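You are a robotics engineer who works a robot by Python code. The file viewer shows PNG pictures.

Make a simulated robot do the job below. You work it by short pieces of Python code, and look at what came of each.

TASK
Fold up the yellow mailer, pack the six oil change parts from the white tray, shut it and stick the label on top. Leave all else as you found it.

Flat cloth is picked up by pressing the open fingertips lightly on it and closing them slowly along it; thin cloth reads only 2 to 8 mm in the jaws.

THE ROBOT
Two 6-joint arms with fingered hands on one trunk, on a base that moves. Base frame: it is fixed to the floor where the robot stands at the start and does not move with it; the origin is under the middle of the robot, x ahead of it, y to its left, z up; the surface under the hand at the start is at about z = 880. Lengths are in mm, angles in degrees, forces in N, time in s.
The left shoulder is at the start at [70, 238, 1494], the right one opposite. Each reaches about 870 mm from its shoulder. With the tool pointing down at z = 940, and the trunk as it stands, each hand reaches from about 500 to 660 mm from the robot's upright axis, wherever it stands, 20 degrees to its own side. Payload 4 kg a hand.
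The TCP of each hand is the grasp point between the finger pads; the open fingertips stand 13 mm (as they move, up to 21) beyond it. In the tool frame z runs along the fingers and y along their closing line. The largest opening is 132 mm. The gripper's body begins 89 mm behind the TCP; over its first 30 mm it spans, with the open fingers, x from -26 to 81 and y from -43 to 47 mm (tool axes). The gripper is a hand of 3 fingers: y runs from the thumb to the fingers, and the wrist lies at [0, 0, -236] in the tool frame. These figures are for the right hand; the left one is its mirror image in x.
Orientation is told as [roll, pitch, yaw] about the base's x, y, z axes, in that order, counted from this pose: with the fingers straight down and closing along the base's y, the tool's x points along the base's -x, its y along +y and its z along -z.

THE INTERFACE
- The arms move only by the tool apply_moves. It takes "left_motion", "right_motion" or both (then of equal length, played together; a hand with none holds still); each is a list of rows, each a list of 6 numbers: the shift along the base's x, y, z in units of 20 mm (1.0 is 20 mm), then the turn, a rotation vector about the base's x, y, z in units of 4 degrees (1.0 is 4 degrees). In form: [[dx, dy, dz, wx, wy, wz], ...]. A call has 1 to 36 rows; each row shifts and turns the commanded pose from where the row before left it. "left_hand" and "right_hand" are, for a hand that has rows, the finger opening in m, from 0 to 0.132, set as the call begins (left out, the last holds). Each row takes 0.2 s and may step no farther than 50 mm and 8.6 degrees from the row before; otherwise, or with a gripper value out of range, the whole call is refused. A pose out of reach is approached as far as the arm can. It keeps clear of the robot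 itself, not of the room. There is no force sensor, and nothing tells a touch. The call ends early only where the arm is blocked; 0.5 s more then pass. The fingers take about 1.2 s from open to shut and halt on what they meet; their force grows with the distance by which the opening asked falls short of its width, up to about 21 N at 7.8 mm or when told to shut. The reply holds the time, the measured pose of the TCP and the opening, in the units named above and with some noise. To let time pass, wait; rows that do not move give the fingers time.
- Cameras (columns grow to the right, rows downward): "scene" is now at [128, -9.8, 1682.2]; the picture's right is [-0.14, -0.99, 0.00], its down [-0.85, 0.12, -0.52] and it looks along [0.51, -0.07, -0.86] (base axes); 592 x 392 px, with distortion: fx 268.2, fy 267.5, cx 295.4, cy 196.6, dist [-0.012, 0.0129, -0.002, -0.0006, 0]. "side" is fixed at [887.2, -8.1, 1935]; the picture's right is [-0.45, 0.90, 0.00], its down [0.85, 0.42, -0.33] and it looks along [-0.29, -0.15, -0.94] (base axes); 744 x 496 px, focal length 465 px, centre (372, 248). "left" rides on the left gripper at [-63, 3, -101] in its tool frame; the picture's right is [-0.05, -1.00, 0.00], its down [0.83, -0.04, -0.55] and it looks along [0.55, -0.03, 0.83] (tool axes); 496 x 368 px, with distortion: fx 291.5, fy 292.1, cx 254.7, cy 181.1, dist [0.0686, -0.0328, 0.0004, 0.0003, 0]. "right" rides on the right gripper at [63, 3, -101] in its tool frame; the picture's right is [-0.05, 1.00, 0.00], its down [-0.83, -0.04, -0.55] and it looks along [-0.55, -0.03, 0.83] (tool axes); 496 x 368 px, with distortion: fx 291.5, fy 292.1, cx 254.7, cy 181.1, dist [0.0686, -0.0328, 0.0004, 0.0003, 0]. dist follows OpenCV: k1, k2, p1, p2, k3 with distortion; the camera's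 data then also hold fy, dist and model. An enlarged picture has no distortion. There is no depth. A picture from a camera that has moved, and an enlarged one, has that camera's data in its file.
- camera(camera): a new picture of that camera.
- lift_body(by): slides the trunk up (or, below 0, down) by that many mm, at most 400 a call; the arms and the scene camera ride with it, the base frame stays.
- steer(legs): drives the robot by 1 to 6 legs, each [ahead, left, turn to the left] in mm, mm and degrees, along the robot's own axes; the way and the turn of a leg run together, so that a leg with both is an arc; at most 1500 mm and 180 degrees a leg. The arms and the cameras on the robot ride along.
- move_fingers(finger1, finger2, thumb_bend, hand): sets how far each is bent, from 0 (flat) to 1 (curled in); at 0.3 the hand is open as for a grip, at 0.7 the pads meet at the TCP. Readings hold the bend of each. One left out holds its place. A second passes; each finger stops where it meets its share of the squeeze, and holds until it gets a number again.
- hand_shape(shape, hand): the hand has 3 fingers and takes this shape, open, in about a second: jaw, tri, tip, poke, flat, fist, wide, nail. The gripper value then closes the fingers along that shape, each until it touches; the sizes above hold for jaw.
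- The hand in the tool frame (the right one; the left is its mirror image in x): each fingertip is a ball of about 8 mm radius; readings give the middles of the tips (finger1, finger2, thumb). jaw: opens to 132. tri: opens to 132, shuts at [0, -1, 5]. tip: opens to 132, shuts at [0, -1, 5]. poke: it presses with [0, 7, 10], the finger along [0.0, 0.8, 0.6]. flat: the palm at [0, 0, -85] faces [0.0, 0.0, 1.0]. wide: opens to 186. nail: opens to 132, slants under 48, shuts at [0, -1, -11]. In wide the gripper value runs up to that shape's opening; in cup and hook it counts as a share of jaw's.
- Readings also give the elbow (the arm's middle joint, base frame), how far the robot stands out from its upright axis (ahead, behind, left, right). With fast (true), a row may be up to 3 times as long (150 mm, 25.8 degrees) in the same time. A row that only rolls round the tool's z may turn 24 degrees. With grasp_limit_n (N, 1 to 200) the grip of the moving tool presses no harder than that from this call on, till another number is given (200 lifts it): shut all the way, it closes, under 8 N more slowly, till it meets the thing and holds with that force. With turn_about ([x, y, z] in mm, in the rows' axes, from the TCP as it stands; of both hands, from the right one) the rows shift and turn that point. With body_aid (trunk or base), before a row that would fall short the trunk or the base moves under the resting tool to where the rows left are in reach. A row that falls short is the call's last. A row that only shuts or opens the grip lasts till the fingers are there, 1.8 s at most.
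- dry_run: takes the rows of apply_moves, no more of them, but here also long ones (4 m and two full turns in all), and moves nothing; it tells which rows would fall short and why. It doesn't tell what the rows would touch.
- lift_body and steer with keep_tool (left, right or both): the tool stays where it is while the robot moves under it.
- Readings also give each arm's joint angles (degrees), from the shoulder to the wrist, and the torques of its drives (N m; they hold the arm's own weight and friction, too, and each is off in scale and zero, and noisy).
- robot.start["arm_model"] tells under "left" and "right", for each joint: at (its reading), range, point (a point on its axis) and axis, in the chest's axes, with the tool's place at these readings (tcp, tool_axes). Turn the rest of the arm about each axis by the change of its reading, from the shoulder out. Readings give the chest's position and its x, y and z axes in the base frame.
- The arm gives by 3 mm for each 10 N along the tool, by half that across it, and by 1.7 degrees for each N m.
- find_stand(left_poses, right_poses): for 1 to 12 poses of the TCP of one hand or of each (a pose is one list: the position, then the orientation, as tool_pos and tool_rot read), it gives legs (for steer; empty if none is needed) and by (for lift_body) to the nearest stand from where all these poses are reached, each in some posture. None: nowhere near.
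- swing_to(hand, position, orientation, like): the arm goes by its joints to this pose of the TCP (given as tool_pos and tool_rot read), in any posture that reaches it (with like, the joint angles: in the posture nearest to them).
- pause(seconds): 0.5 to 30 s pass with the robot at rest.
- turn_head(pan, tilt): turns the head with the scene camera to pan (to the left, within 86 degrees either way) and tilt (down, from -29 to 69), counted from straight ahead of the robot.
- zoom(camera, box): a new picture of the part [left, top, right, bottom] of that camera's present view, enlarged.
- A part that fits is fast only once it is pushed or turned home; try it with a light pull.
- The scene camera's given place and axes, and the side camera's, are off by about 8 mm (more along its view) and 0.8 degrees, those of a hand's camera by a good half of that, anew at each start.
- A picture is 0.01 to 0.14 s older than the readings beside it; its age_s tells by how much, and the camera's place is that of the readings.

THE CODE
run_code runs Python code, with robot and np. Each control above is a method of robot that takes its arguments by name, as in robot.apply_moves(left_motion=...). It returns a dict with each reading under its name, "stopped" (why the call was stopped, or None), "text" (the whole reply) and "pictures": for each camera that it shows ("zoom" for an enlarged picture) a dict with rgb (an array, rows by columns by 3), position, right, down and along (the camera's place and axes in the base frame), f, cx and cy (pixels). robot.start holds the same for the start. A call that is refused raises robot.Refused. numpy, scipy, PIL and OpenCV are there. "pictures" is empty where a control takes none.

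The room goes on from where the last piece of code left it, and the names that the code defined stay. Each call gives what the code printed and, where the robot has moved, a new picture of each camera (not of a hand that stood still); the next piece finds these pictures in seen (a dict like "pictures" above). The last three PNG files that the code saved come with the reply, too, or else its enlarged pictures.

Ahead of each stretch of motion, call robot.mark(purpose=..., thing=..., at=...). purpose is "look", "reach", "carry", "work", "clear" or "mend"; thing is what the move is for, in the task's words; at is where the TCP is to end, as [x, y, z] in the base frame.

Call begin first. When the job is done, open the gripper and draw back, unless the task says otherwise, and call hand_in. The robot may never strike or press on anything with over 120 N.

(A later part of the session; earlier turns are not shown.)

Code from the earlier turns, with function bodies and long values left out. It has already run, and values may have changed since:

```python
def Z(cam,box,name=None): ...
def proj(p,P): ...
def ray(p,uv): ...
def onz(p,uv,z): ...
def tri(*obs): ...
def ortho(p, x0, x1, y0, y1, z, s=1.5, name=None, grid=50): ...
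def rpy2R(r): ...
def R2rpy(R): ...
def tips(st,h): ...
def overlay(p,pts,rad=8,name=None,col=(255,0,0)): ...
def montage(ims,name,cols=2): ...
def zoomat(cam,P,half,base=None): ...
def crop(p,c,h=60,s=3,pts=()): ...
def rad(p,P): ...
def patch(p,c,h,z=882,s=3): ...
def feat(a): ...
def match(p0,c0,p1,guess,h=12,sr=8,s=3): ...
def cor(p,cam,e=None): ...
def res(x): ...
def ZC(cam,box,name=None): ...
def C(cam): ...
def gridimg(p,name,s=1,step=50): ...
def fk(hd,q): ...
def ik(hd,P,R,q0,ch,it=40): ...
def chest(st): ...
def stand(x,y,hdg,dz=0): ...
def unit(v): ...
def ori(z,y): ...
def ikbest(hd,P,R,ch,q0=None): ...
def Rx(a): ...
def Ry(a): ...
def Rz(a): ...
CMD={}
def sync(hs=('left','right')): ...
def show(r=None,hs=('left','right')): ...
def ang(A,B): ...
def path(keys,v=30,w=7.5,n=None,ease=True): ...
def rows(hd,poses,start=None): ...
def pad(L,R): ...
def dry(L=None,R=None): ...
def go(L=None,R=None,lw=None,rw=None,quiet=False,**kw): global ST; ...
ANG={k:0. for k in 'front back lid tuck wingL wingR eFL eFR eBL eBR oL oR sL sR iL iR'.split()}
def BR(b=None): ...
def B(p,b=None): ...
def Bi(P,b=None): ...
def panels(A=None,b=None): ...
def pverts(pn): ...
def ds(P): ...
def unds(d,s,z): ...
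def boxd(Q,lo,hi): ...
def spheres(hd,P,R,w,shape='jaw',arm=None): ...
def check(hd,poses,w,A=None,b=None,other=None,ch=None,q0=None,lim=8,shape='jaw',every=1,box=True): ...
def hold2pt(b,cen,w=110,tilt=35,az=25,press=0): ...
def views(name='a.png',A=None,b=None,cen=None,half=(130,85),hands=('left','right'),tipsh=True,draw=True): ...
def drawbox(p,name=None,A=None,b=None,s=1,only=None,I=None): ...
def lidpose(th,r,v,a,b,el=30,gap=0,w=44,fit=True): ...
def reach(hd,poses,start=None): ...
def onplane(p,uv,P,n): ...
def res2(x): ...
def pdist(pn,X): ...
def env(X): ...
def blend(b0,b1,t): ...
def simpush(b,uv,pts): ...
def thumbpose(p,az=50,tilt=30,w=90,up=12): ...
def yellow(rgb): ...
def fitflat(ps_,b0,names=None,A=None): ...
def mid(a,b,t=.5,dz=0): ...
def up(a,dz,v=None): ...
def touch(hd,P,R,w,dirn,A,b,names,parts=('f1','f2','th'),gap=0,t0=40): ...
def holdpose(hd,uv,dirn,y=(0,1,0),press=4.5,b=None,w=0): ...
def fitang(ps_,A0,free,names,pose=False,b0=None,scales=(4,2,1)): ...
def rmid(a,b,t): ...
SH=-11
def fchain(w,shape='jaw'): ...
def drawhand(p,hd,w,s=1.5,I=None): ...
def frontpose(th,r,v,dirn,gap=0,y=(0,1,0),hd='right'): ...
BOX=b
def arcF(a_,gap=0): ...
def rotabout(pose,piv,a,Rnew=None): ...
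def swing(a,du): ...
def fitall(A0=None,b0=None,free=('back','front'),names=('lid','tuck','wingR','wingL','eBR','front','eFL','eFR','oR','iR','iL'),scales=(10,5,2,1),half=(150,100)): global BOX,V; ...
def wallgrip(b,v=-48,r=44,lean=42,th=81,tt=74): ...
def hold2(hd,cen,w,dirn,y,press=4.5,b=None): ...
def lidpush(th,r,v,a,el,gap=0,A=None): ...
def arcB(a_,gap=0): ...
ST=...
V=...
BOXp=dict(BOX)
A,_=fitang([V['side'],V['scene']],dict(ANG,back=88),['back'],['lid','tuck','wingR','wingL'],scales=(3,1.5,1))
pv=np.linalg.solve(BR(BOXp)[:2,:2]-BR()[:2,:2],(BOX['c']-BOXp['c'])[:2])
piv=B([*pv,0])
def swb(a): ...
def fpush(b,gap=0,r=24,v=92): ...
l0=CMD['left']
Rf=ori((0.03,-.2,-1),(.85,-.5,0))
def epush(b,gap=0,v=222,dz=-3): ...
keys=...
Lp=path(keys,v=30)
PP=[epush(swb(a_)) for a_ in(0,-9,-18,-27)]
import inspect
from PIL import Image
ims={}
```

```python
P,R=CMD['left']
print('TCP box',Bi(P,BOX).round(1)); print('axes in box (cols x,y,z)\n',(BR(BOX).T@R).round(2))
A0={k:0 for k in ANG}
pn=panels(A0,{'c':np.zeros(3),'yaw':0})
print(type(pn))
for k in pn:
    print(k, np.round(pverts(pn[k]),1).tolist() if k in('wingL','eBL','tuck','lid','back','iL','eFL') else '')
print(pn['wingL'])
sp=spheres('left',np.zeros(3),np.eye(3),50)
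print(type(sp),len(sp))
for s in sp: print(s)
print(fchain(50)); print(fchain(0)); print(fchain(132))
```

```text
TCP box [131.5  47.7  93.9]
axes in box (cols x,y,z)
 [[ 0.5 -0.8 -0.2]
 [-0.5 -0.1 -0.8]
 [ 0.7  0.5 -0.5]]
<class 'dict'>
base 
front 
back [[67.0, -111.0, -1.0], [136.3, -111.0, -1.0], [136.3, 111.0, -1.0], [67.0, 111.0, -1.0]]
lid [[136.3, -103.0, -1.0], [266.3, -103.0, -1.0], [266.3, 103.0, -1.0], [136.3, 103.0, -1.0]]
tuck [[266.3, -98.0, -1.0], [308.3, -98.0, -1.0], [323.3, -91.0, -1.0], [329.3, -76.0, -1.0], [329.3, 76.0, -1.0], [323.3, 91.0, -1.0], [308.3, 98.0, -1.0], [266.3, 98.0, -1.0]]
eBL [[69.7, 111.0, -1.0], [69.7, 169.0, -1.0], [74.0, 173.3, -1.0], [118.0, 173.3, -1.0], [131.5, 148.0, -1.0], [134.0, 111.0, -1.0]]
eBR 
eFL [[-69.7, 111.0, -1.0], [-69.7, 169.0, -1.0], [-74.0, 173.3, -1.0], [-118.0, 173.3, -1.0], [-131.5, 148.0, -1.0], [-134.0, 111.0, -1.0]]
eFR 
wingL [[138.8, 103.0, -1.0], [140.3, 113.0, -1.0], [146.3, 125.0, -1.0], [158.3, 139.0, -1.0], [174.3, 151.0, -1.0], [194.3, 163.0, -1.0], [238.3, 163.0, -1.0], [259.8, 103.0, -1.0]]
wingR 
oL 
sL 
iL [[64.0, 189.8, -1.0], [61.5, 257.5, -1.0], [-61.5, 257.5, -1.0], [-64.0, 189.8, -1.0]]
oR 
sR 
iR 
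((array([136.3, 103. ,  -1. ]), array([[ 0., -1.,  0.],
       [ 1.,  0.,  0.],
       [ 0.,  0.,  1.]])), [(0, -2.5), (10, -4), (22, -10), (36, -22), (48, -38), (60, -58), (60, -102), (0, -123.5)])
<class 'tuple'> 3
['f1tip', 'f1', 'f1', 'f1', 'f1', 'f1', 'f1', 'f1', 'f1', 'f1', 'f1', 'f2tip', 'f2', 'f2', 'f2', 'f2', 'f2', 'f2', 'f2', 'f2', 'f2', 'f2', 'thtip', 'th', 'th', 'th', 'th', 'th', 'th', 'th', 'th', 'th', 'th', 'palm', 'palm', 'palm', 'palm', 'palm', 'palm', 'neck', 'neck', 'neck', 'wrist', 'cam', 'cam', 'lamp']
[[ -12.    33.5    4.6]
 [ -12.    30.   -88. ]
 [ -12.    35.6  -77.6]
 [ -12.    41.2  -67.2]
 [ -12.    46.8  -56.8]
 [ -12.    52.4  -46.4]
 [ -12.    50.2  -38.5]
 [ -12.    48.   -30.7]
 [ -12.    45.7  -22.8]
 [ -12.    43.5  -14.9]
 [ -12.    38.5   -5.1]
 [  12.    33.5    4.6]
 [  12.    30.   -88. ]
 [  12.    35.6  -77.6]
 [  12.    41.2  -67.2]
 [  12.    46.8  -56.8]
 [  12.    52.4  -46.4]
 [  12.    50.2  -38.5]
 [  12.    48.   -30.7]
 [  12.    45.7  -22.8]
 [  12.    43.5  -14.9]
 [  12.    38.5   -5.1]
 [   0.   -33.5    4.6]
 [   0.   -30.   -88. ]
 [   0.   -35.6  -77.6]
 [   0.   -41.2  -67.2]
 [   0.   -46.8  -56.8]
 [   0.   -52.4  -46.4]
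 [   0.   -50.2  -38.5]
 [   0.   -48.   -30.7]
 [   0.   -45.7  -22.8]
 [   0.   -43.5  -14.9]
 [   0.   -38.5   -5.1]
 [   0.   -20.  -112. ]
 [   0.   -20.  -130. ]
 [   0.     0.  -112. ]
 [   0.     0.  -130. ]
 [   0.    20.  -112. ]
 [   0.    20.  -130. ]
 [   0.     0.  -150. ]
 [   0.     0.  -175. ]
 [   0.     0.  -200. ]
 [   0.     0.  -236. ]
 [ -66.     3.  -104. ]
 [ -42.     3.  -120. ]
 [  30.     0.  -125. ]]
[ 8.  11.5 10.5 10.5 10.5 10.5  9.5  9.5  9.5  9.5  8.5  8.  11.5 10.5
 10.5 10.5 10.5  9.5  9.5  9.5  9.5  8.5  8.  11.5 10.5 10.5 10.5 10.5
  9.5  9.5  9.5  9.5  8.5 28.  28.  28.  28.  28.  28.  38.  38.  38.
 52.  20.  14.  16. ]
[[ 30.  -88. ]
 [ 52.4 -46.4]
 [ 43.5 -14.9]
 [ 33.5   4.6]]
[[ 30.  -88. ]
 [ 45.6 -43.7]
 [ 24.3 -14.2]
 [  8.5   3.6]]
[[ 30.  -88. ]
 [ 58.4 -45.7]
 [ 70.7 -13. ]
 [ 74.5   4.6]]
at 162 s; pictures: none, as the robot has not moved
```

```python
def AA(**k):
    A=dict(ANG); A.update(k); return A
def wframe(th,b):
    # hinge point, r dir, n dir (outer side) of back wall plane in base frame
    t=np.radians(th); Rb=BR(b)
    return B([67,0,-1.0],b), Rb@np.array([np.cos(t),0,np.sin(t)]), Rb@np.array([0,1.,0]), Rb@np.array([np.sin(t),0,-np.cos(t)])
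def mind(hd,P,R,w,A,b,names,parts=None):
    nm,X,rr=spheres(hd,P,R,w); pn=panels(A,b); out=[]
    idx=[i for i,n in enumerate(nm) if parts is None or n.startswith(tuple(parts))]
    for k in names:
        d=np.asarray(pdist(pn[k],X[idx]))-rr[idx]; i=int(np.argmin(d)); out.append((round(float(d[i]),1),k,nm[idx[i]],idx[i]))
    return min(out)
LN=['lid','wingL','tuck','back','eBL']
P,R=CMD['left']
print(mind('left',P,R,0,ANG,BOX,LN))
print(pdist(panels(A0,{'c':np.zeros(3),'yaw':0})['base'],np.array([[0,0,10.],[0,0,-10.]])))
print(np.round(pverts(panels(AA(back=90),{'c':np.zeros(3),'yaw':0})['back']),1))
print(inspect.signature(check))
print(check('left',[(P,R)],0,ANG,BOX))
```

```text
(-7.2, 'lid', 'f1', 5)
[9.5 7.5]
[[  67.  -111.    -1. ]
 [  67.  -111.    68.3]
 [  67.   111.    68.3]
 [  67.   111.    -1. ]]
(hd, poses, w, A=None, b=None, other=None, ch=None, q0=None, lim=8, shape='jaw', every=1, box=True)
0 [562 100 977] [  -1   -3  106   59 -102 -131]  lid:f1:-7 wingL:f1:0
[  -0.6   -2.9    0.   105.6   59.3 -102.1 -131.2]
at 162 s; pictures: none, as the robot has not moved
```

```python
views('a.png',ANG,BOX,cen=B([60,90,90],BOX),half=(110,80))
from scipy.spatial.transform import Rotation as Rot
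def rv(ax,deg): return Rot.from_rotvec(unit(np.array(ax,float))*np.radians(deg)).as_matrix()
def wingpose(th,b,r,v,lean,roll,w,beta=0,gap=0,ref='f',parts=('f1','f2'),fit=True):
    # lean: angle of the hand from the panel's r axis towards +v; roll 180 = fingers behind, thumb in front
    H,er,ev,en=wframe(th,b)
    z=unit(-(np.cos(np.radians(lean))*er+np.sin(np.radians(lean))*ev)*np.cos(np.radians(beta))-en*np.sin(np.radians(beta)))
    R=ori(z,-en)@Rz(-roll)
    t=np.array([0,8.5+w/2,4.5]) if ref=='f' else np.array([0,0,4.])
    P=H+er*r+ev*v-R@t
    if fit:
        A=AA(back=th); s=70
        while s>-30 and mind('left',P+en*s,R,w,A,b,LN,parts)[0]>gap: s-=0.5
        P=P+en*s
    return P,R
print(Rz(90).round(2))
W=46
K=[CMD['left'],
 wingpose(75,BOX,125,90,50,45,W,beta=20,parts=('f1','f2','th','palm'),gap=-3),
 wingpose(72,BOX,150,146,40,90,W,beta=12),
 wingpose(71,BOX,150,146,40,135,W,beta=8),
 wingpose(70,BOX,150,144,42,180,W,beta=0)]
for k in K: print(Bi(k[0],BOX).round(0),(BR(BOX).T@k[1]).round(2).T.tolist())
pl=path(K,v=25,w=8)
def leanangle(P,R,w,b,parts=('f1','f2','palm')):
    th=40
    # lid falls from 100 till it touches
    for th in np.arange(100,30,-1.):
        m=mind('left',P,R,w,AA(back=th),b,LN,parts)
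        if m[0]<=0: return th,m
    return None,None
for i,(P,R) in enumerate(pl):
    th,m=leanangle(P,R,W,BOX)
    print(i,th,m,'| thumb',mind('left',P,R,W,AA(back=th or 70),BOX,LN,('th',)),'| cam',mind('left',P,R,W,AA(back=th or 70),BOX,LN,('cam','lamp','neck')))
check('left',pl,W,box=False,every=3)
```

```text
[[ 0. -1.  0.]
 [ 1.  0.  0.]
 [ 0.  0.  1.]]
[131.  48.  94.] [[0.51, -0.52, 0.69], [-0.84, -0.12, 0.54], [-0.2, -0.85, -0.49]]
[132. 102.  91.] [[0.74, -0.64, 0.2], [-0.46, -0.27, 0.85], [-0.49, -0.72, -0.49]]
[129. 173. 119.] [[0.88, -0.13, -0.45], [0.2, -0.77, 0.61], [-0.43, -0.63, -0.65]]
[109. 168. 134.] [[0.49, 0.48, -0.73], [0.79, -0.6, 0.13], [-0.38, -0.64, -0.67]]
[ 99. 147. 151.] [[-0.23, 0.74, -0.63], [0.94, -0.0, -0.34], [-0.25, -0.67, -0.7]]
0 84.0 (0.0, 'lid', 'f1', 5) | thumb (71.1, 'lid', 'thtip', 22) | cam (21.7, 'wingL', 'cam', 43)
1 81.0 (-2.0, 'lid', 'f1', 5) | thumb (64.7, 'lid', 'thtip', 22) | cam (21.4, 'wingL', 'cam', 43)
2 79.0 (-1.3, 'wingL', 'f1', 5) | thumb (59.5, 'lid', 'thtip', 22) | cam (26.8, 'wingL', 'cam', 43)
3 77.0 (-1.9, 'lid', 'f1', 9) | thumb (53.8, 'lid', 'thtip', 22) | cam (34.1, 'wingL', 'cam', 43)
4 76.0 (-0.7, 'wingL', 'f1', 9) | thumb (49.4, 'wingL', 'thtip', 22) | cam (42.0, 'wingL', 'cam', 43)
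5 75.0 (-1.3, 'wingL', 'f1', 9) | thumb (45.1, 'wingL', 'thtip', 22) | cam (46.3, 'wingL', 'cam', 43)
6 74.0 (-1.7, 'wingL', 'f1', 9) | thumb (40.4, 'wingL', 'thtip', 22) | cam (52.9, 'wingL', 'cam', 43)
7 73.0 (-2.1, 'wingL', 'f1', 9) | thumb (36.9, 'wingL', 'thtip', 22) | cam (60.5, 'wingL', 'cam', 43)
8 73.0 (-0.1, 'wingL', 'f1tip', 0) | thumb (36.4, 'wingL', 'thtip', 22) | cam (68.4, 'wingL', 'cam', 43)
9 72.0 (-1.5, 'wingL', 'f1tip', 0) | thumb (34.9, 'wingL', 'thtip', 22) | cam (75.0, 'wingL', 'cam', 43)
10 72.0 (-0.6, 'wingL', 'f1tip', 0) | thumb (33.7, 'wingL', 'thtip', 22) | cam (78.0, 'wingL', 'cam', 43)
11 71.0 (-2.6, 'wingL', 'f1tip', 0) | thumb (29.1, 'wingL', 'thtip', 22) | cam (78.3, 'wingL', 'cam', 43)
12 71.0 (-2.2, 'wingL', 'f1tip', 0) | thumb (25.6, 'wingL', 'thtip', 22) | cam (77.9, 'wingL', 'cam', 43)
13 71.0 (-2.1, 'wingL', 'f1tip', 0) | thumb (23.0, 'wingL', 'thtip', 22) | cam (77.5, 'wingL', 'cam', 43)
14 71.0 (-2.0, 'wingL', 'f1tip', 0) | thumb (21.8, 'wingL', 'thtip', 22) | cam (77.3, 'wingL', 'cam', 43)
15 71.0 (-1.7, 'wingL', 'f1tip', 0) | thumb (22.1, 'wingL', 'thtip', 22) | cam (77.2, 'wingL', 'cam', 43)
16 71.0 (-1.0, 'wingL', 'f1tip', 0) | thumb (23.5, 'wingL', 'thtip', 22) | cam (77.3, 'wingL', 'cam', 43)
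17 70.0 (-2.5, 'wingL', 'f1tip', 0) | thumb (27.4, 'wingL', 'thtip', 22) | cam (79.0, 'wingL', 'cam', 43)
18 70.0 (-1.4, 'wingL', 'f1tip', 0) | thumb (30.0, 'wingL', 'thtip', 22) | cam (79.7, 'wingL', 'cam', 43)
19 70.0 (-0.6, 'wingL', 'f1tip', 0) | thumb (33.2, 'wingL', 'thtip', 22) | cam (75.5, 'tuck', 'cam', 43)
20 70.0 (-0.1, 'wingL', 'f1tip', 0) | thumb (36.8, 'wingL', 'thtip', 22) | cam (70.2, 'tuck', 'cam', 43)
21 69.0 (-2.7, 'wingL', 'f1tip', 0) | thumb (42.8, 'wingL', 'thtip', 22) | cam (66.4, 'tuck', 'cam', 43)
22 69.0 (-2.7, 'wingL', 'f1tip', 0) | thumb (45.6, 'wingL', 'thtip', 22) | cam (61.4, 'tuck', 'cam', 43)
23 70.0 (0.0, 'wingL', 'f1tip', 0) | thumb (44.0, 'wingL', 'thtip', 22) | cam (58.0, 'tuck', 'cam', 43)
0 [562 106 976] [   1   -2  104   60 -104 -128]  
3 [556 143 974] [   9    3   95   65 -115 -109] IK!1 
4 [554 155 974] [  11    4   92   66 -115 -103] IK!17 
5 [552 168 976] [  10    6   94   67 -115  -95] IK!16 
6 [551 181 979] [   9    8   96   69 -115  -87] IK!16 
7 [549 195 984] [   9   10   98   70 -115  -78] IK!18 
8 [547 208 990] [   9   12  100   71 -115  -70] IK!20 
9 [545 217 995] [   9   14  102   72 -115  -61] IK!23 
10 [ 542  223 1000] [   9   15  104   72 -115  -53] IK!29 
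11 [ 540  223 1003] [   9   15  105   71 -115  -44] IK!32 
12 [ 537  223 1006] [   8   15  107   72 -115  -36] IK!29 
13 [ 533  222 1008] [   7   15  108   72 -115  -27] IK!26 
14 [ 530  220 1011] [   6   16  110   73 -115  -19] IK!24 
15 [ 526  218 1013] [   6   16  111   73 -115  -10] IK!23 
16 [ 524  216 1016] [   5   16  113   72 -115   -2] IK!22 
17 [ 522  214 1018] [   5   16  114   73 -115    6] IK!18 
18 [ 520  212 1021] [   4   16  116   73 -115   15] IK!11 
19 [ 518  208 1024] [   3   16  118   72 -115   23] IK!5 
21 [ 516  200 1029] [   1   15  121   71 -115   40]  
23 [ 515  193 1033] [   1   14  124   68 -115   52]
at 165 s; pictures: a.png
```

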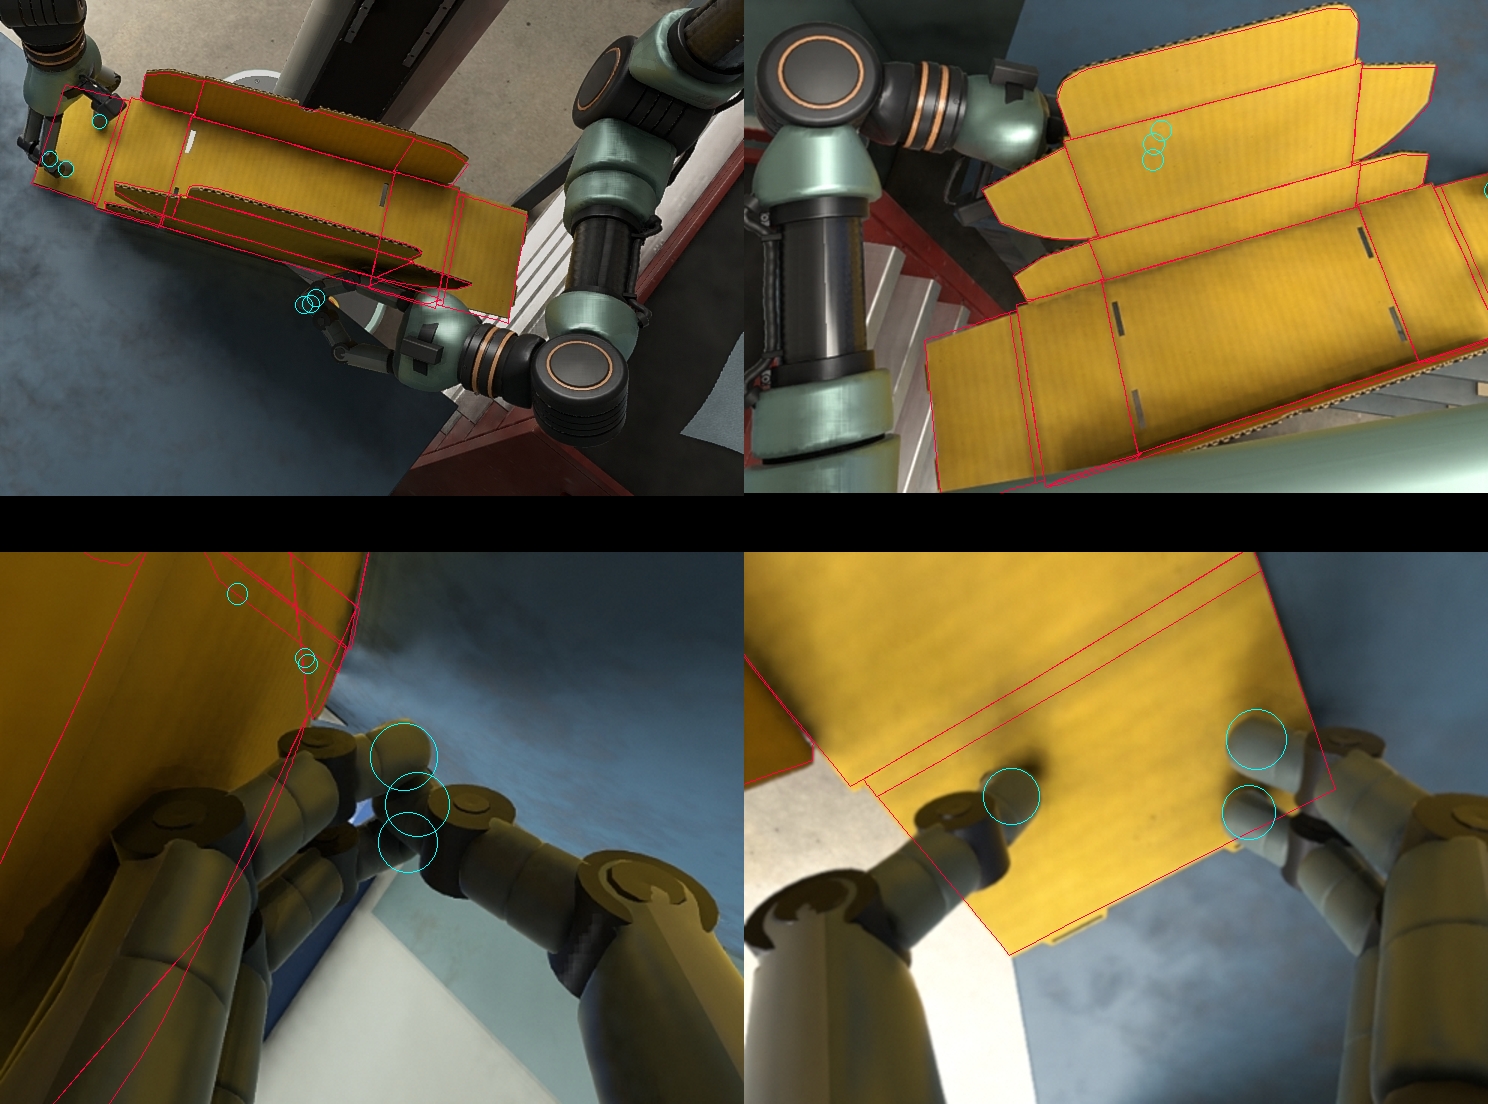

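```python
K=[CMD['left'],
 wingpose(77,BOX,125,90,55,45,W,beta=-2,parts=('f1','f2','th','palm'),gap=-3),
 wingpose(74,BOX,148,145,45,90,W,beta=-4),
 wingpose(73,BOX,148,145,45,135,W,beta=-5),
 wingpose(72,BOX,150,140,46,180,W,beta=-5)]
pl=path(K,v=25,w=8)
for i,(P,R) in enumerate(pl):
    th,m=leanangle(P,R,W,BOX)
    print(i,th,m,'| thumb',mind('left',P,R,W,AA(back=th or 70),BOX,LN,('th',))[:2],'| cam',mind('left',P,R,W,AA(back=th or 70),BOX,LN,('cam','lamp','neck'))[:2])
print(check('left',pl,W,box=False,every=3))
pinch=lambda th,b,beta=-5,lean=46: wingpose(th,b,152,128,lean,180,0,beta=beta,ref='c',fit=False)
sw=[pinch(72,swb(a)) for a in np.linspace(0,-26,8)]
print(check('left',sw,0,box=False,every=1))
ob=[pinch(t,swb(-26),beta=-5-(t-72)*0.2) for t in np.linspace(72,135,8)]
print(check('left',ob,0,box=False,every=1))
print(swb(-26),BOXp)
```

```text
0 83.0 (-1.8, 'lid', 'f1', 5) | thumb (73.0, 'lid') | cam (18.8, 'wingL')
1 81.0 (-1.2, 'wingL', 'f1', 5) | thumb (73.4, 'lid') | cam (20.0, 'wingL')
2 79.0 (-1.5, 'wingL', 'f1', 5) | thumb (69.7, 'wingL') | cam (26.3, 'wingL')
3 77.0 (-2.3, 'wingL', 'f1', 5) | thumb (66.8, 'wingL') | cam (33.6, 'wingL')
4 76.0 (-1.7, 'wingL', 'f1', 5) | thumb (63.0, 'wingL') | cam (42.1, 'wingL')
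5 76.0 (-0.0, 'wingL', 'f1', 5) | thumb (57.0, 'wingL') | cam (50.9, 'wingL')
6 75.0 (0.0, 'wingL', 'f1', 6) | thumb (49.1, 'wingL') | cam (59.8, 'wingL')
7 74.0 (-1.9, 'wingL', 'f1', 7) | thumb (42.0, 'wingL') | cam (67.5, 'wingL')
8 74.0 (-1.0, 'wingL', 'f1', 8) | thumb (37.4, 'wingL') | cam (72.1, 'wingL')
9 74.0 (-0.1, 'wingL', 'f1', 8) | thumb (32.5, 'wingL') | cam (73.2, 'wingL')
10 73.0 (-2.0, 'wingL', 'f1', 9) | thumb (26.5, 'wingL') | cam (75.1, 'wingL')
11 73.0 (-1.3, 'wingL', 'f1', 9) | thumb (22.6, 'wingL') | cam (75.2, 'wingL')
12 73.0 (-1.7, 'wingL', 'f1tip', 0) | thumb (20.3, 'wingL') | cam (75.2, 'wingL')
13 73.0 (-1.8, 'wingL', 'f1tip', 0) | thumb (19.8, 'wingL') | cam (75.1, 'wingL')
14 73.0 (-1.3, 'wingL', 'f1tip', 0) | thumb (20.8, 'wingL') | cam (74.9, 'wingL')
15 73.0 (0.0, 'wingL', 'f1tip', 0) | thumb (22.5, 'wingL') | cam (74.8, 'wingL')
16 72.0 (-1.4, 'wingL', 'f1tip', 0) | thumb (27.4, 'wingL') | cam (76.8, 'wingL')
17 72.0 (-0.5, 'wingL', 'f1tip', 0) | thumb (31.6, 'wingL') | cam (77.3, 'wingL')
18 71.0 (-2.7, 'wingL', 'f1tip', 0) | thumb (38.3, 'wingL') | cam (76.2, 'tuck')
19 71.0 (-2.5, 'wingL', 'f1tip', 0) | thumb (42.1, 'wingL') | cam (70.3, 'tuck')
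20 71.0 (-2.6, 'wingL', 'f1tip', 0) | thumb (45.1, 'wingL') | cam (65.2, 'tuck')
21 72.0 (0.0, 'wingL', 'f2tip', 11) | thumb (43.8, 'wingL') | cam (61.4, 'tuck')
0 [564 111 977] [  -1   -1  106   61 -101 -127]  
3 [568 163 976] [  -3   10  111   65  -96 -101]  
6 [555 202 986] [ -4  18 116  69 -96 -74]  
9 [538 220 999] [ -4  22 120  70 -99 -46]  
12 [ 524  216 1006] [ -7  23 124  71 -99 -21]  
15 [ 515  208 1012] [  -7   22  127   70 -100    4]  
18 [ 511  198 1022] [  -7   20  128   69 -102   30]  
21 [ 510  186 1032] [  -6   16  130   67 -105   51]  
[  -6.    16.5    0.   129.7   67.2 -104.6   50.7]
0 [ 533  180 1029] [  -2   12  125   64 -108   49]  
1 [ 556  173 1029] [   4    8  119   61 -113   45]  
2 [ 579  164 1029] [  10    4  112   58 -115   40] IK!7 
3 [ 601  155 1029] [  15    1  105   55 -115   36] IK!22 
4 [ 622  143 1029] [  20   -2   98   52 -115   31] IK!31 
5 [ 642  131 1029] [  25   -4   90   49 -115   26] IK!35 
6 [ 662  117 1029] [  31   -6   81   46 -115   22] IK!35 
7 [ 681  102 1029] [  36   -8   71   43 -115   17] IK!29 
[  36.5   -8.2    0.    71.2   43.  -115.    16.6]
0 [ 681  102 1029] [  36   -8   71   43 -115   17] IK!29 
1 [ 658  109 1035] [  27   -8   89   44 -115   15] IK!23 
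2 [ 635  116 1037] [  17   -6  103   46 -115   11] IK!2 
3 [ 612  124 1035] [   8   -4  114   49 -108    5]  
4 [ 589  131 1029] [ -2   0 122  53 -97  -2]  
5 [ 568  137 1019] [-13   5 126  59 -83 -12]  
6 [ 548  143 1006] [-23   9 126  68 -69 -27]  
7 [530 149 990] [-30  11 122  81 -59 -47]  
[-29.7  10.8   0.  121.6  81.  -58.8 -47.1]
{'c': array([532.4,  11.3, 882.8]), 'yaw': np.float64(-17.381546906767554)} {'c': array([531.5,  11.7, 882.8]), 'yaw': np.float64(-17.13500291602061)}
at 165 s; pictures: none, as the robot has not moved
```

```python
print(reach('left',pl)[:300])
robot.mark(purpose='mend',thing='yellow mailer (take the lid wing to bring it back on the table)',at=[float(x) for x in pl[-1][0].round()])
r=go(L=pl,lw=W)
print(fitall(AA(back=72),BOX,free=('back',),names=('lid','tuck','wingR','wingL','eBR','oR','iR','iL','oL')))
print(BOX,ANG['back'])
views('a.png',ANG,BOX,cen=B([60,90,90],BOX),half=(110,80))
```

```text
every row is in reach
left fingertips at the last pose, as now bent (base frame): [[515.0, 175.0, 1038.0], [505.0, 191.0, 1023.0], [508.0, 184.0, 1032.0]]
t 172.1 stopped None base [170.4, 75.6, 0.1] chest z 1359.0
left [ 508.9  184.5 1034.7] err [-1.1 -2.   2.2] [-0.4  0.1  0. ] w 45.7 q [  -6.5   16.2  130.2   67.3 -104.4   50.6] 
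    tq [5.59, 3.23, 5.69, 0.71, 0.42, 0.01] tips [[-12.5, 32.1, 6.5], [12.0, 31.1, 4.7], [-0.4, -32.0, 4.0]]
{'back': 68.9} [436.8  32.2   9.6] inliers 0.45
tips L [[129.0, 126.0, 148.0], [123.0, 145.0, 133.0], [65.0, 134.0, 158.0]] R [[41.0, -225.0, 16.0], [32.0, -246.0, 10.0], [-26.0, -205.0, 11.0]]
None
{'c': array([436.8,  32.2, 882.8]), 'yaw': np.float64(9.552542115160206)} 68.86807878089834
at 172 s; pictures: scene, left, side, a.png
```

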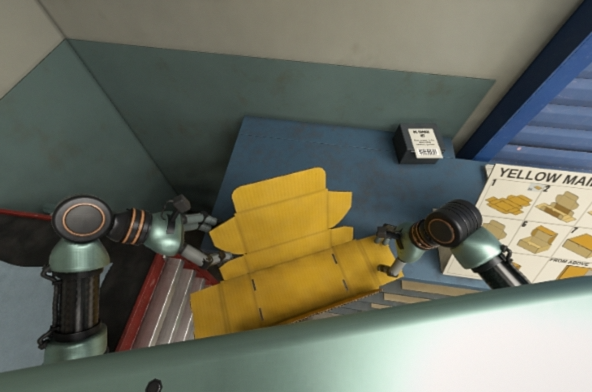

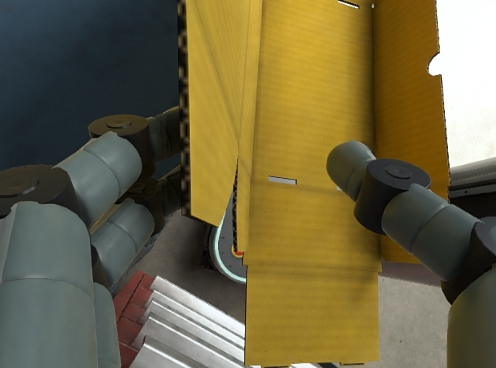

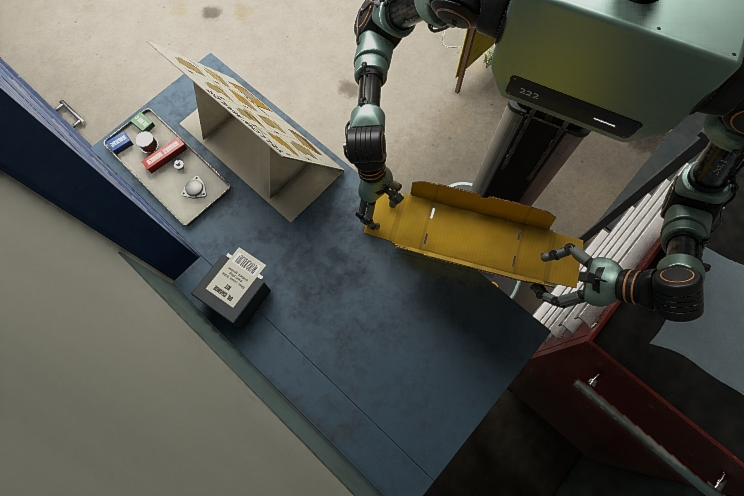

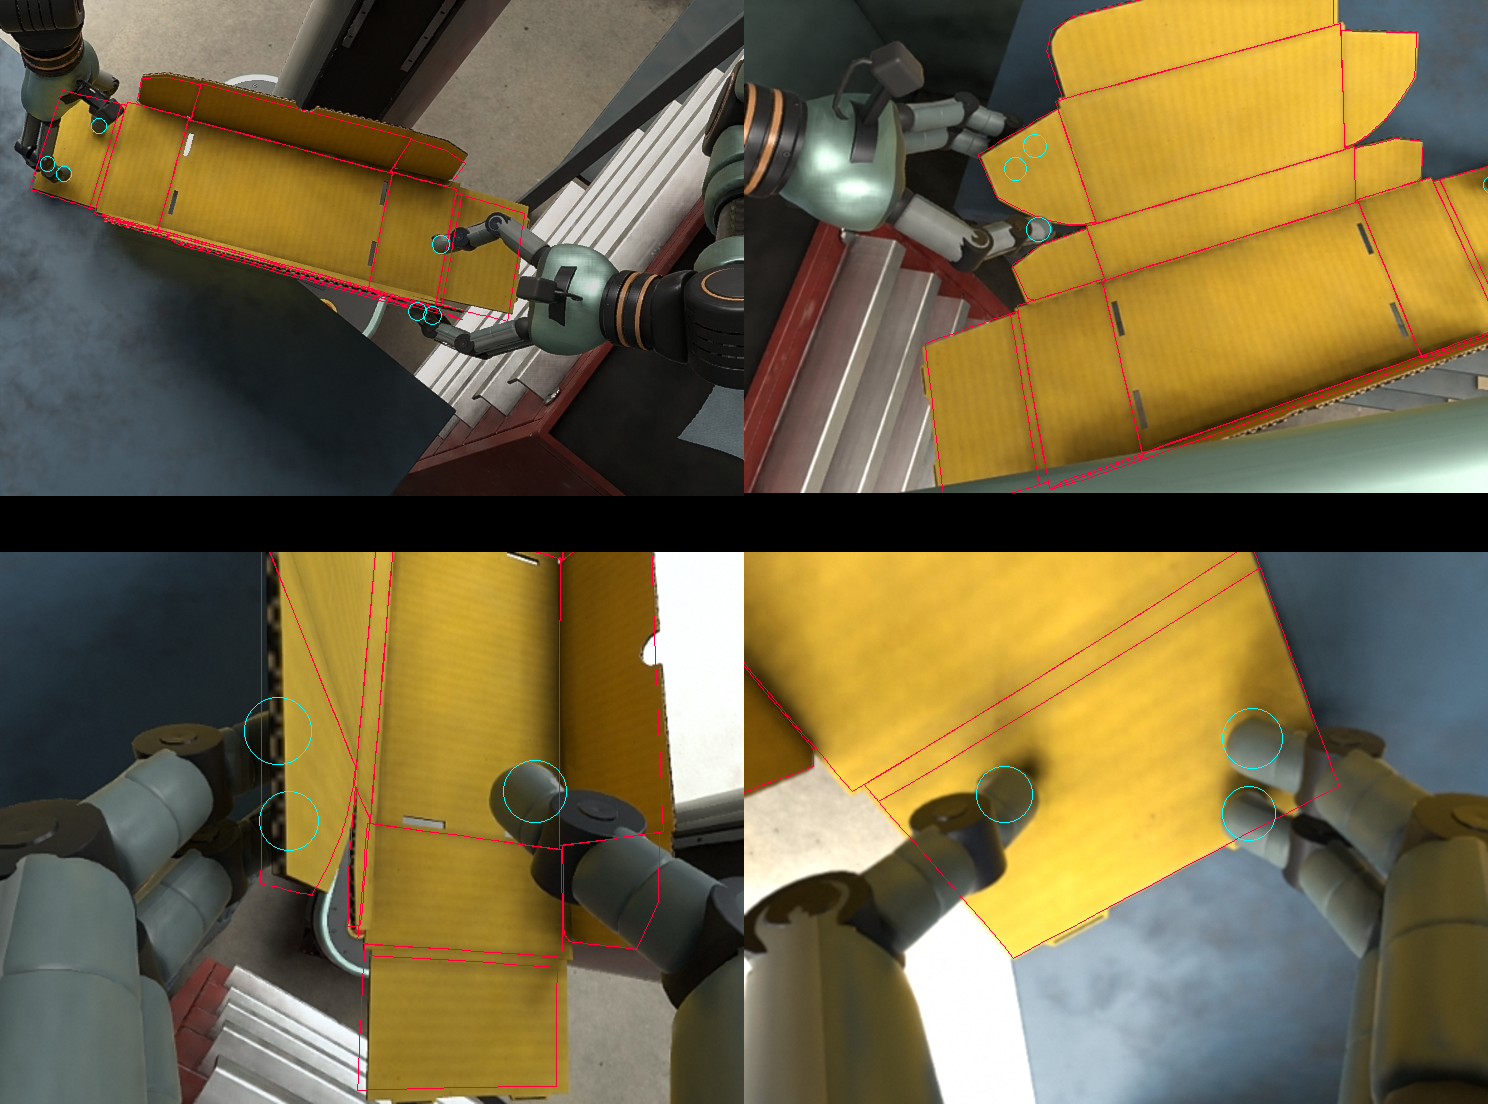

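```python
pinch=lambda th,b,beta=-8,lean=48,r=152,v=126: wingpose(th,b,r,v,lean,180,0,beta=beta,ref='c',fit=False)
p0=pinch(71,BOX)
pl=path([CMD['left'],p0],n=3,ease=False)
robot.mark(purpose='mend',thing='yellow mailer (pinch the lid wing)',at=[float(x) for x in p0[0].round()])
r=go(L=pl,lw=0)
tR=tips(ST,'right'); print(np.round(tR,1), [ds(t).round(0) for t in tR], piv)
piv=np.array(tR[2]); 
BOXh=dict(BOX)
def swb(a,b=None):
    b=b or BOXh; p=np.array([piv[0],piv[1],b['c'][2]])
    return {'c':p+Rz(a)@(b['c']-p),'yaw':b['yaw']+a}
print(ds(swb(-26)['c']),swb(-26))
sw=[pinch(71+6*t,swb(-26*t),beta=-8-10*t) for t in np.linspace(0,1,8)]
print(check('left',sw,0,box=False,every=1))
```

```text
t 173.2 stopped None base [170.4, 75.6, 0.1] chest z 1359.0
left [ 528.8  177.2 1027.2] err [-1.8 -1.5 -1. ] [-0.3 -0.3 -0.1] w 31.1 q [  -6.1   13.4  128.6   63.5 -102.1   49.7] 
    tq [5.39, 3.27, 5.66, 0.64, 0.4, 0.09] tips [[-11.7, 30.8, 5.7], [11.7, 28.4, 6.4], [-0.4, -18.1, 4.4]]
[[ 513.8 -183.   899.2]
 [ 508.8 -205.5  893.1]
 [ 445.9 -175.5  894. ]] [array([ 77., 459., 899.]), array([ 79., 482., 893.]), array([ 10., 471., 894.])] [ 439.  -178.7  882.8]
[ 37.4 264.8 882.8] {'c': array([528.8,  15.1, 882.8]), 'yaw': np.float64(-16.447457884839793)}
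0 [ 531  179 1028] [  -5   13  128   64 -102   50]  
1 [ 551  172 1029] [  -1    9  124   60 -106   46]  
2 [ 571  165 1030] [   3    6  120   57 -109   41]  
3 [ 591  156 1030] [   7    2  116   54 -111   37]  
4 [ 609  146 1031] [  11    0  111   51 -113   32]  
5 [ 628  135 1032] [  14   -3  107   48 -113   28]  
6 [ 645  123 1032] [  18   -5  102   46 -113   23]  
7 [ 662  110 1033] [  21   -7   97   44 -112   19]  
[  20.8   -7.     0.    97.2   43.8 -112.4   19.1]
at 173 s; pictures: scene, left, side
```

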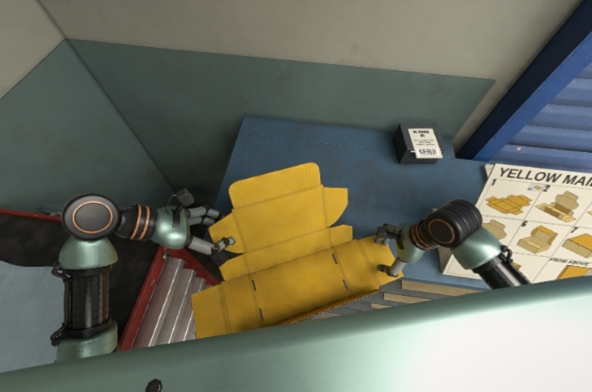

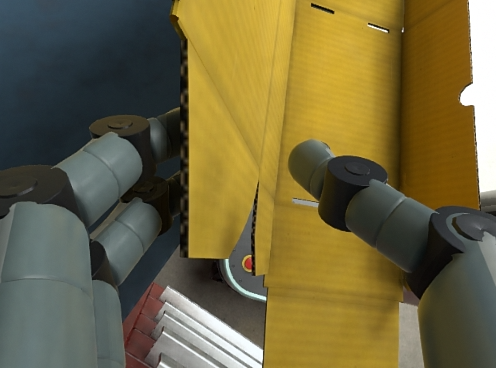

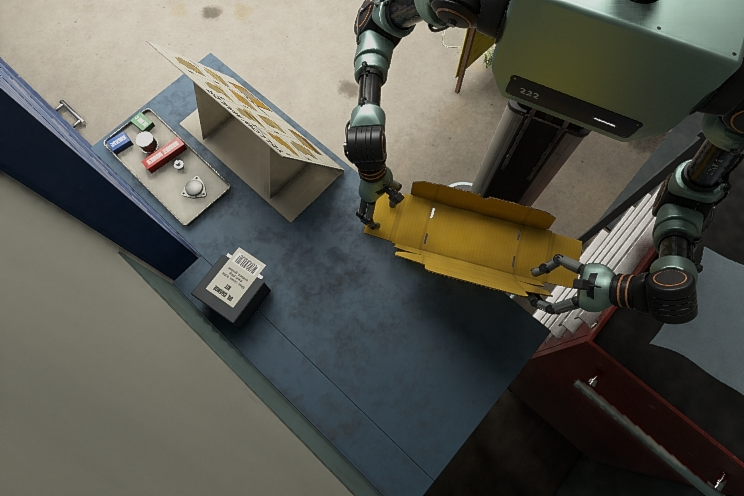

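```python
r=robot.pause(seconds=0.5); show(r)
views('a.png',ANG,BOX,cen=B([60,90,90],BOX),half=(110,80))
```

```text
t 175.0 stopped None base [170.4, 75.6, 0.1] chest z 1359.0
left [ 530.7  178.8 1028.1] err [ 0.1  0.1 -0.1] [-0.2 -0.4 -0.2] w 9.6 q [  -6.    13.5  128.6   63.6 -102.1   49.8] 
    tq [4.53, 2.18, 6.0, 0.84, 0.33, 0.09] tips [[-11.9, 20.3, 4.4], [11.8, 18.0, 3.9], [0.7, 5.0, -0.9]]
right [ 479.1 -187.1  899.2] err [-2.  -1.5  6.5] [0.3 0.3 0.1] w 51.3 q [-27.3  37.2 130.2  42.3 -84.4  39.9] 
    tq [-0.76, 5.73, 1.6, -0.39, -0.11, -0.2] tips [[12.1, 32.8, 4.7], [-11.6, 34.3, 4.8], [-0.5, -34.5, 3.2]]
at 175 s; pictures: scene, left, side, a.png
```

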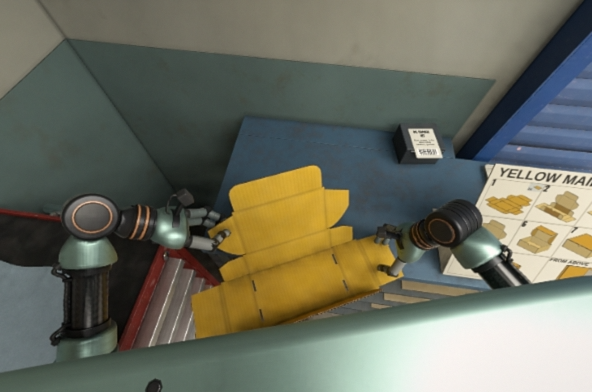

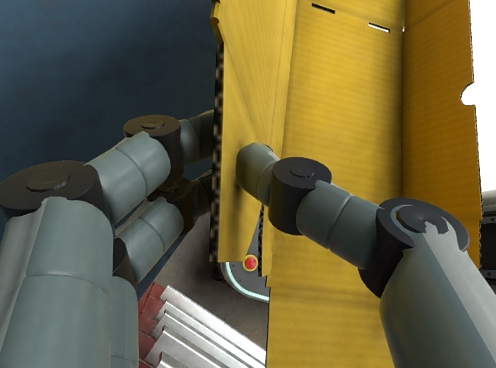

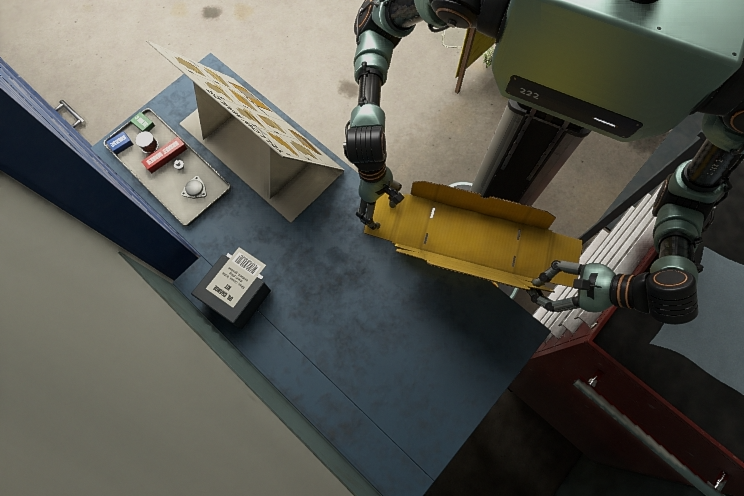

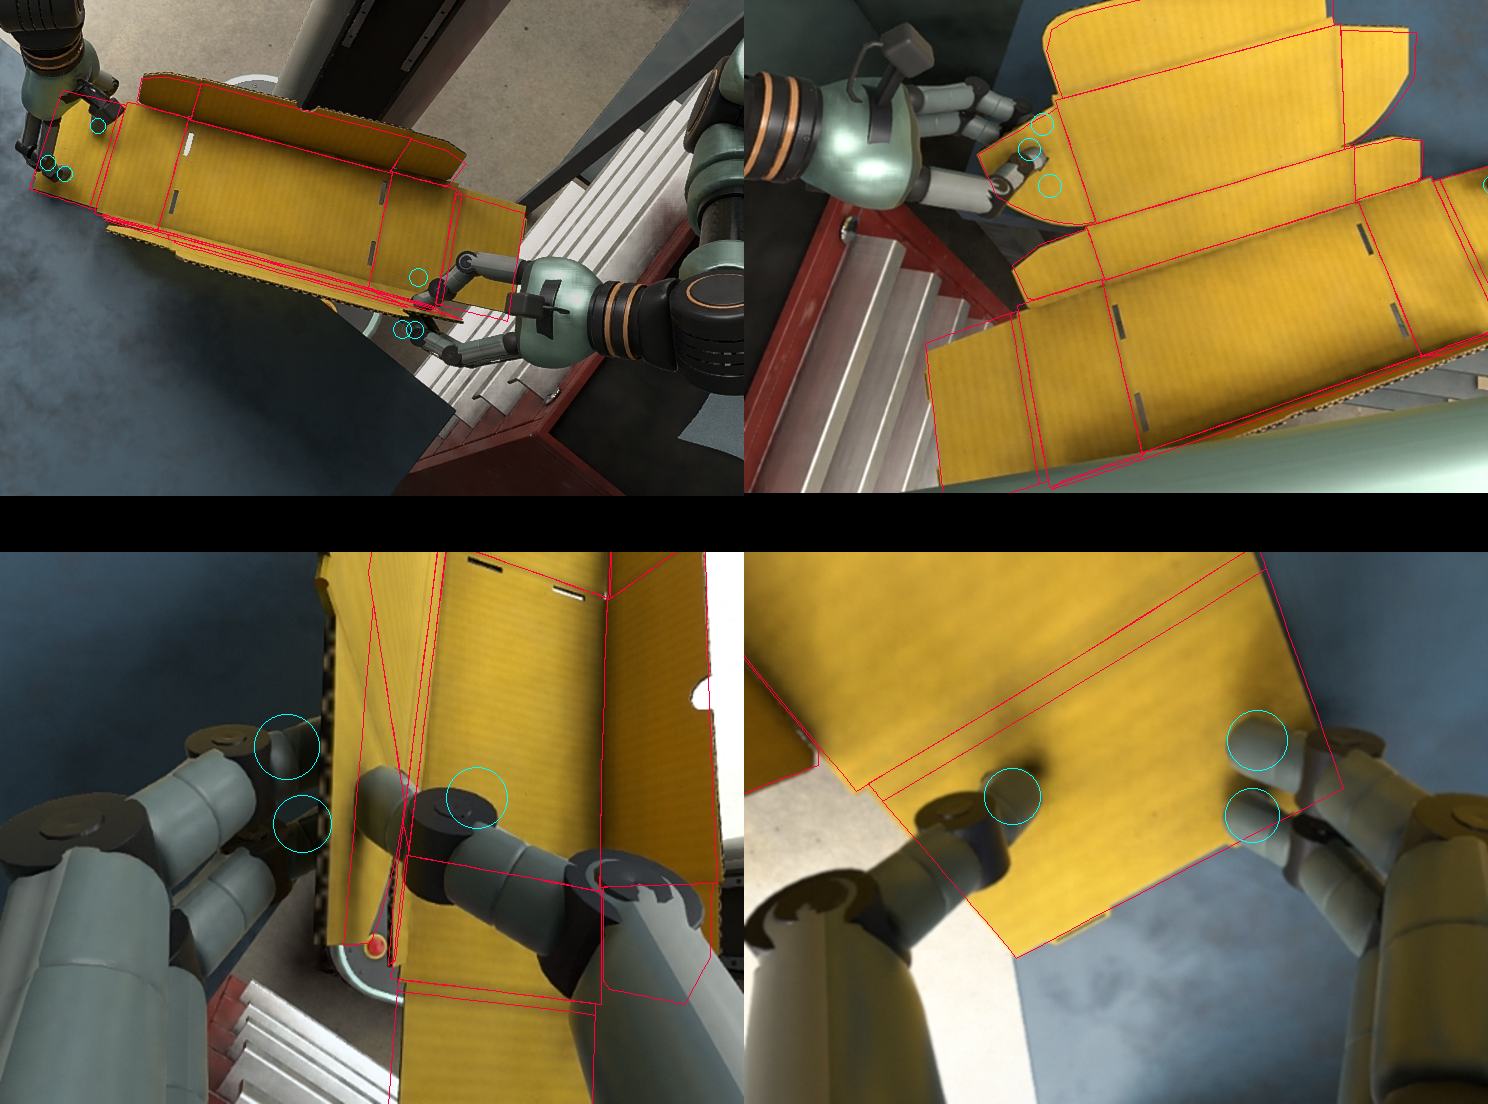

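```python
ST=r
def ease(n): 
    t=np.linspace(0,1,n+1)[1:]; return 0.5*t+0.5*(0.5-0.5*np.cos(np.pi*t))
ts=ease(11)
PR0,RR0=CMD['right']
def rotz_about(pose,p,a,dz=0):
    P,R=pose; q=np.array([p[0],p[1],P[2]]); return (q+Rz(a)@(P-q)+[0,0,dz],Rz(a)@R)
Lp=[pinch(71+6*t,swb(-26*t),beta=-8-10*t) for t in ts]
Rp=[rotz_about((PR0,RR0),piv,-26*t,dz=min(1,4*t)*2.0) for t in ts]
print(check('right',Rp,52,box=False,every=3))
print(reach('left',Lp)[:100],reach('right',Rp)[:100])
```

```text
0 [ 481 -186  893] [-27  35 129  40 -85  40]  table:thtip:-1
3 [ 479 -191  895] [-29  36 130  39 -82  48]  table:thtip:1
6 [ 476 -196  895] [-31  37 132  37 -80  58]  table:thtip:1
9 [ 474 -199  895] [-33  38 133  34 -79  66]  table:thtip:1
10 [ 473 -200  895] [-33  38 133  34 -79  67]  table:thtip:1
[-32.8  37.7   0.  133.   33.7 -78.6  67.4]
every row is in reach
left fingertips at the last pose, as now bent (base frame): [[681.0, 97.0, 103 every row is in reach
right fingertips at the last pose, as now bent (base frame): [[503.0, -215.0,
at 175 s; pictures: scene, side
```

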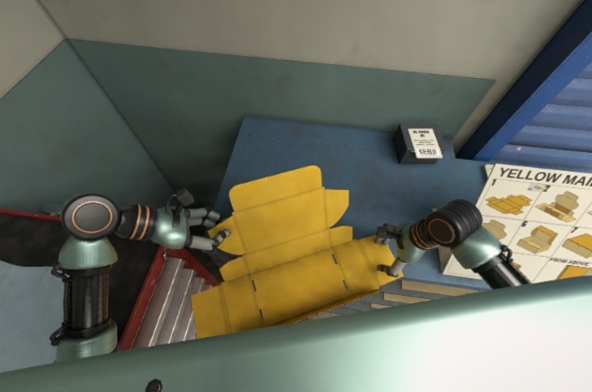

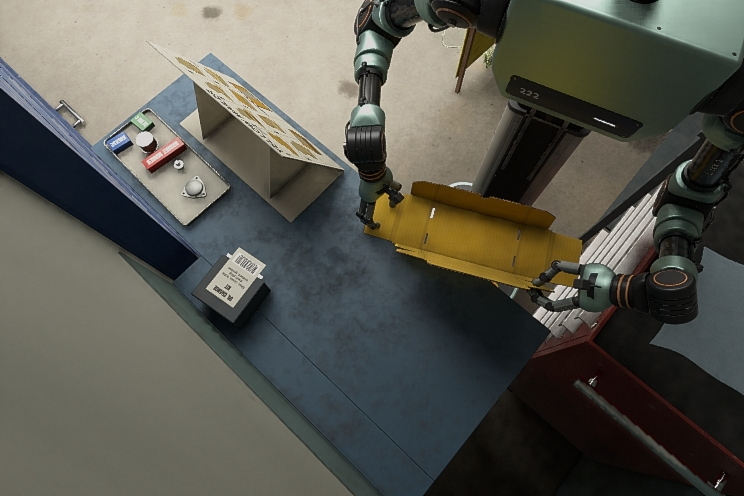

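```python
robot.mark(purpose='mend',thing='yellow mailer (swing it back onto the table)',at=[float(x) for x in Lp[-1][0].round()])
r=go(L=Lp,R=Rp)
fitall(AA(back=70),swb(-22),free=('back',),names=('lid','tuck','wingR','wingL','eBR','oR','iR','iL','oL'),scales=(20,10,5,2,1))
print(BOX,ANG['back'],ds(BOX['c']))
views('a.png',ANG,BOX,cen=B([40,0,50],BOX),half=(130,90))
```

```text
t 177.8 stopped None base [170.4, 75.6, 0.1] chest z 1358.9
left [ 662.7  108.6 1032.3] err [ 1.  -1.6 -0.4] [-0.  -0.1 -0.1] w 8.3 q [  20.6   -7.6   97.6   43.3 -112.6   19. ] 
    tq [10.59, -2.53, 5.92, 0.72, 0.22, -0.03] tips [[-11.3, 21.0, 5.8], [11.6, 17.4, 4.1], [0.7, 5.0, -0.9]]
right [ 470.5 -200.5  899.7] err [-2.6 -0.5  5. ] [0.4 0.4 0.3] w 52.1 q [-34.   40.6 134.2  35.2 -77.6  69.4] 
    tq [0.08, 5.34, 2.72, -0.4, 0.08, -0.1] tips [[12.1, 32.8, 4.7], [-11.6, 34.3, 4.8], [-0.5, -34.5, 3.2]]
{'back': 65.7} [516.   15.2 -13.6] inliers 0.42
tips L [[143.0, 117.0, 153.0], [137.0, 133.0, 138.0], [125.0, 127.0, 150.0]] R [[42.0, -225.0, 17.0], [32.0, -246.0, 11.0], [-23.0, -203.0, 12.0]]
{'c': array([516. ,  15.2, 882.8]), 'yaw': np.float64(-13.63910762081151)} 65.6812365528461 [ 25.1 268.2 882.8]
at 178 s; pictures: scene, right, left, side, a.png
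```

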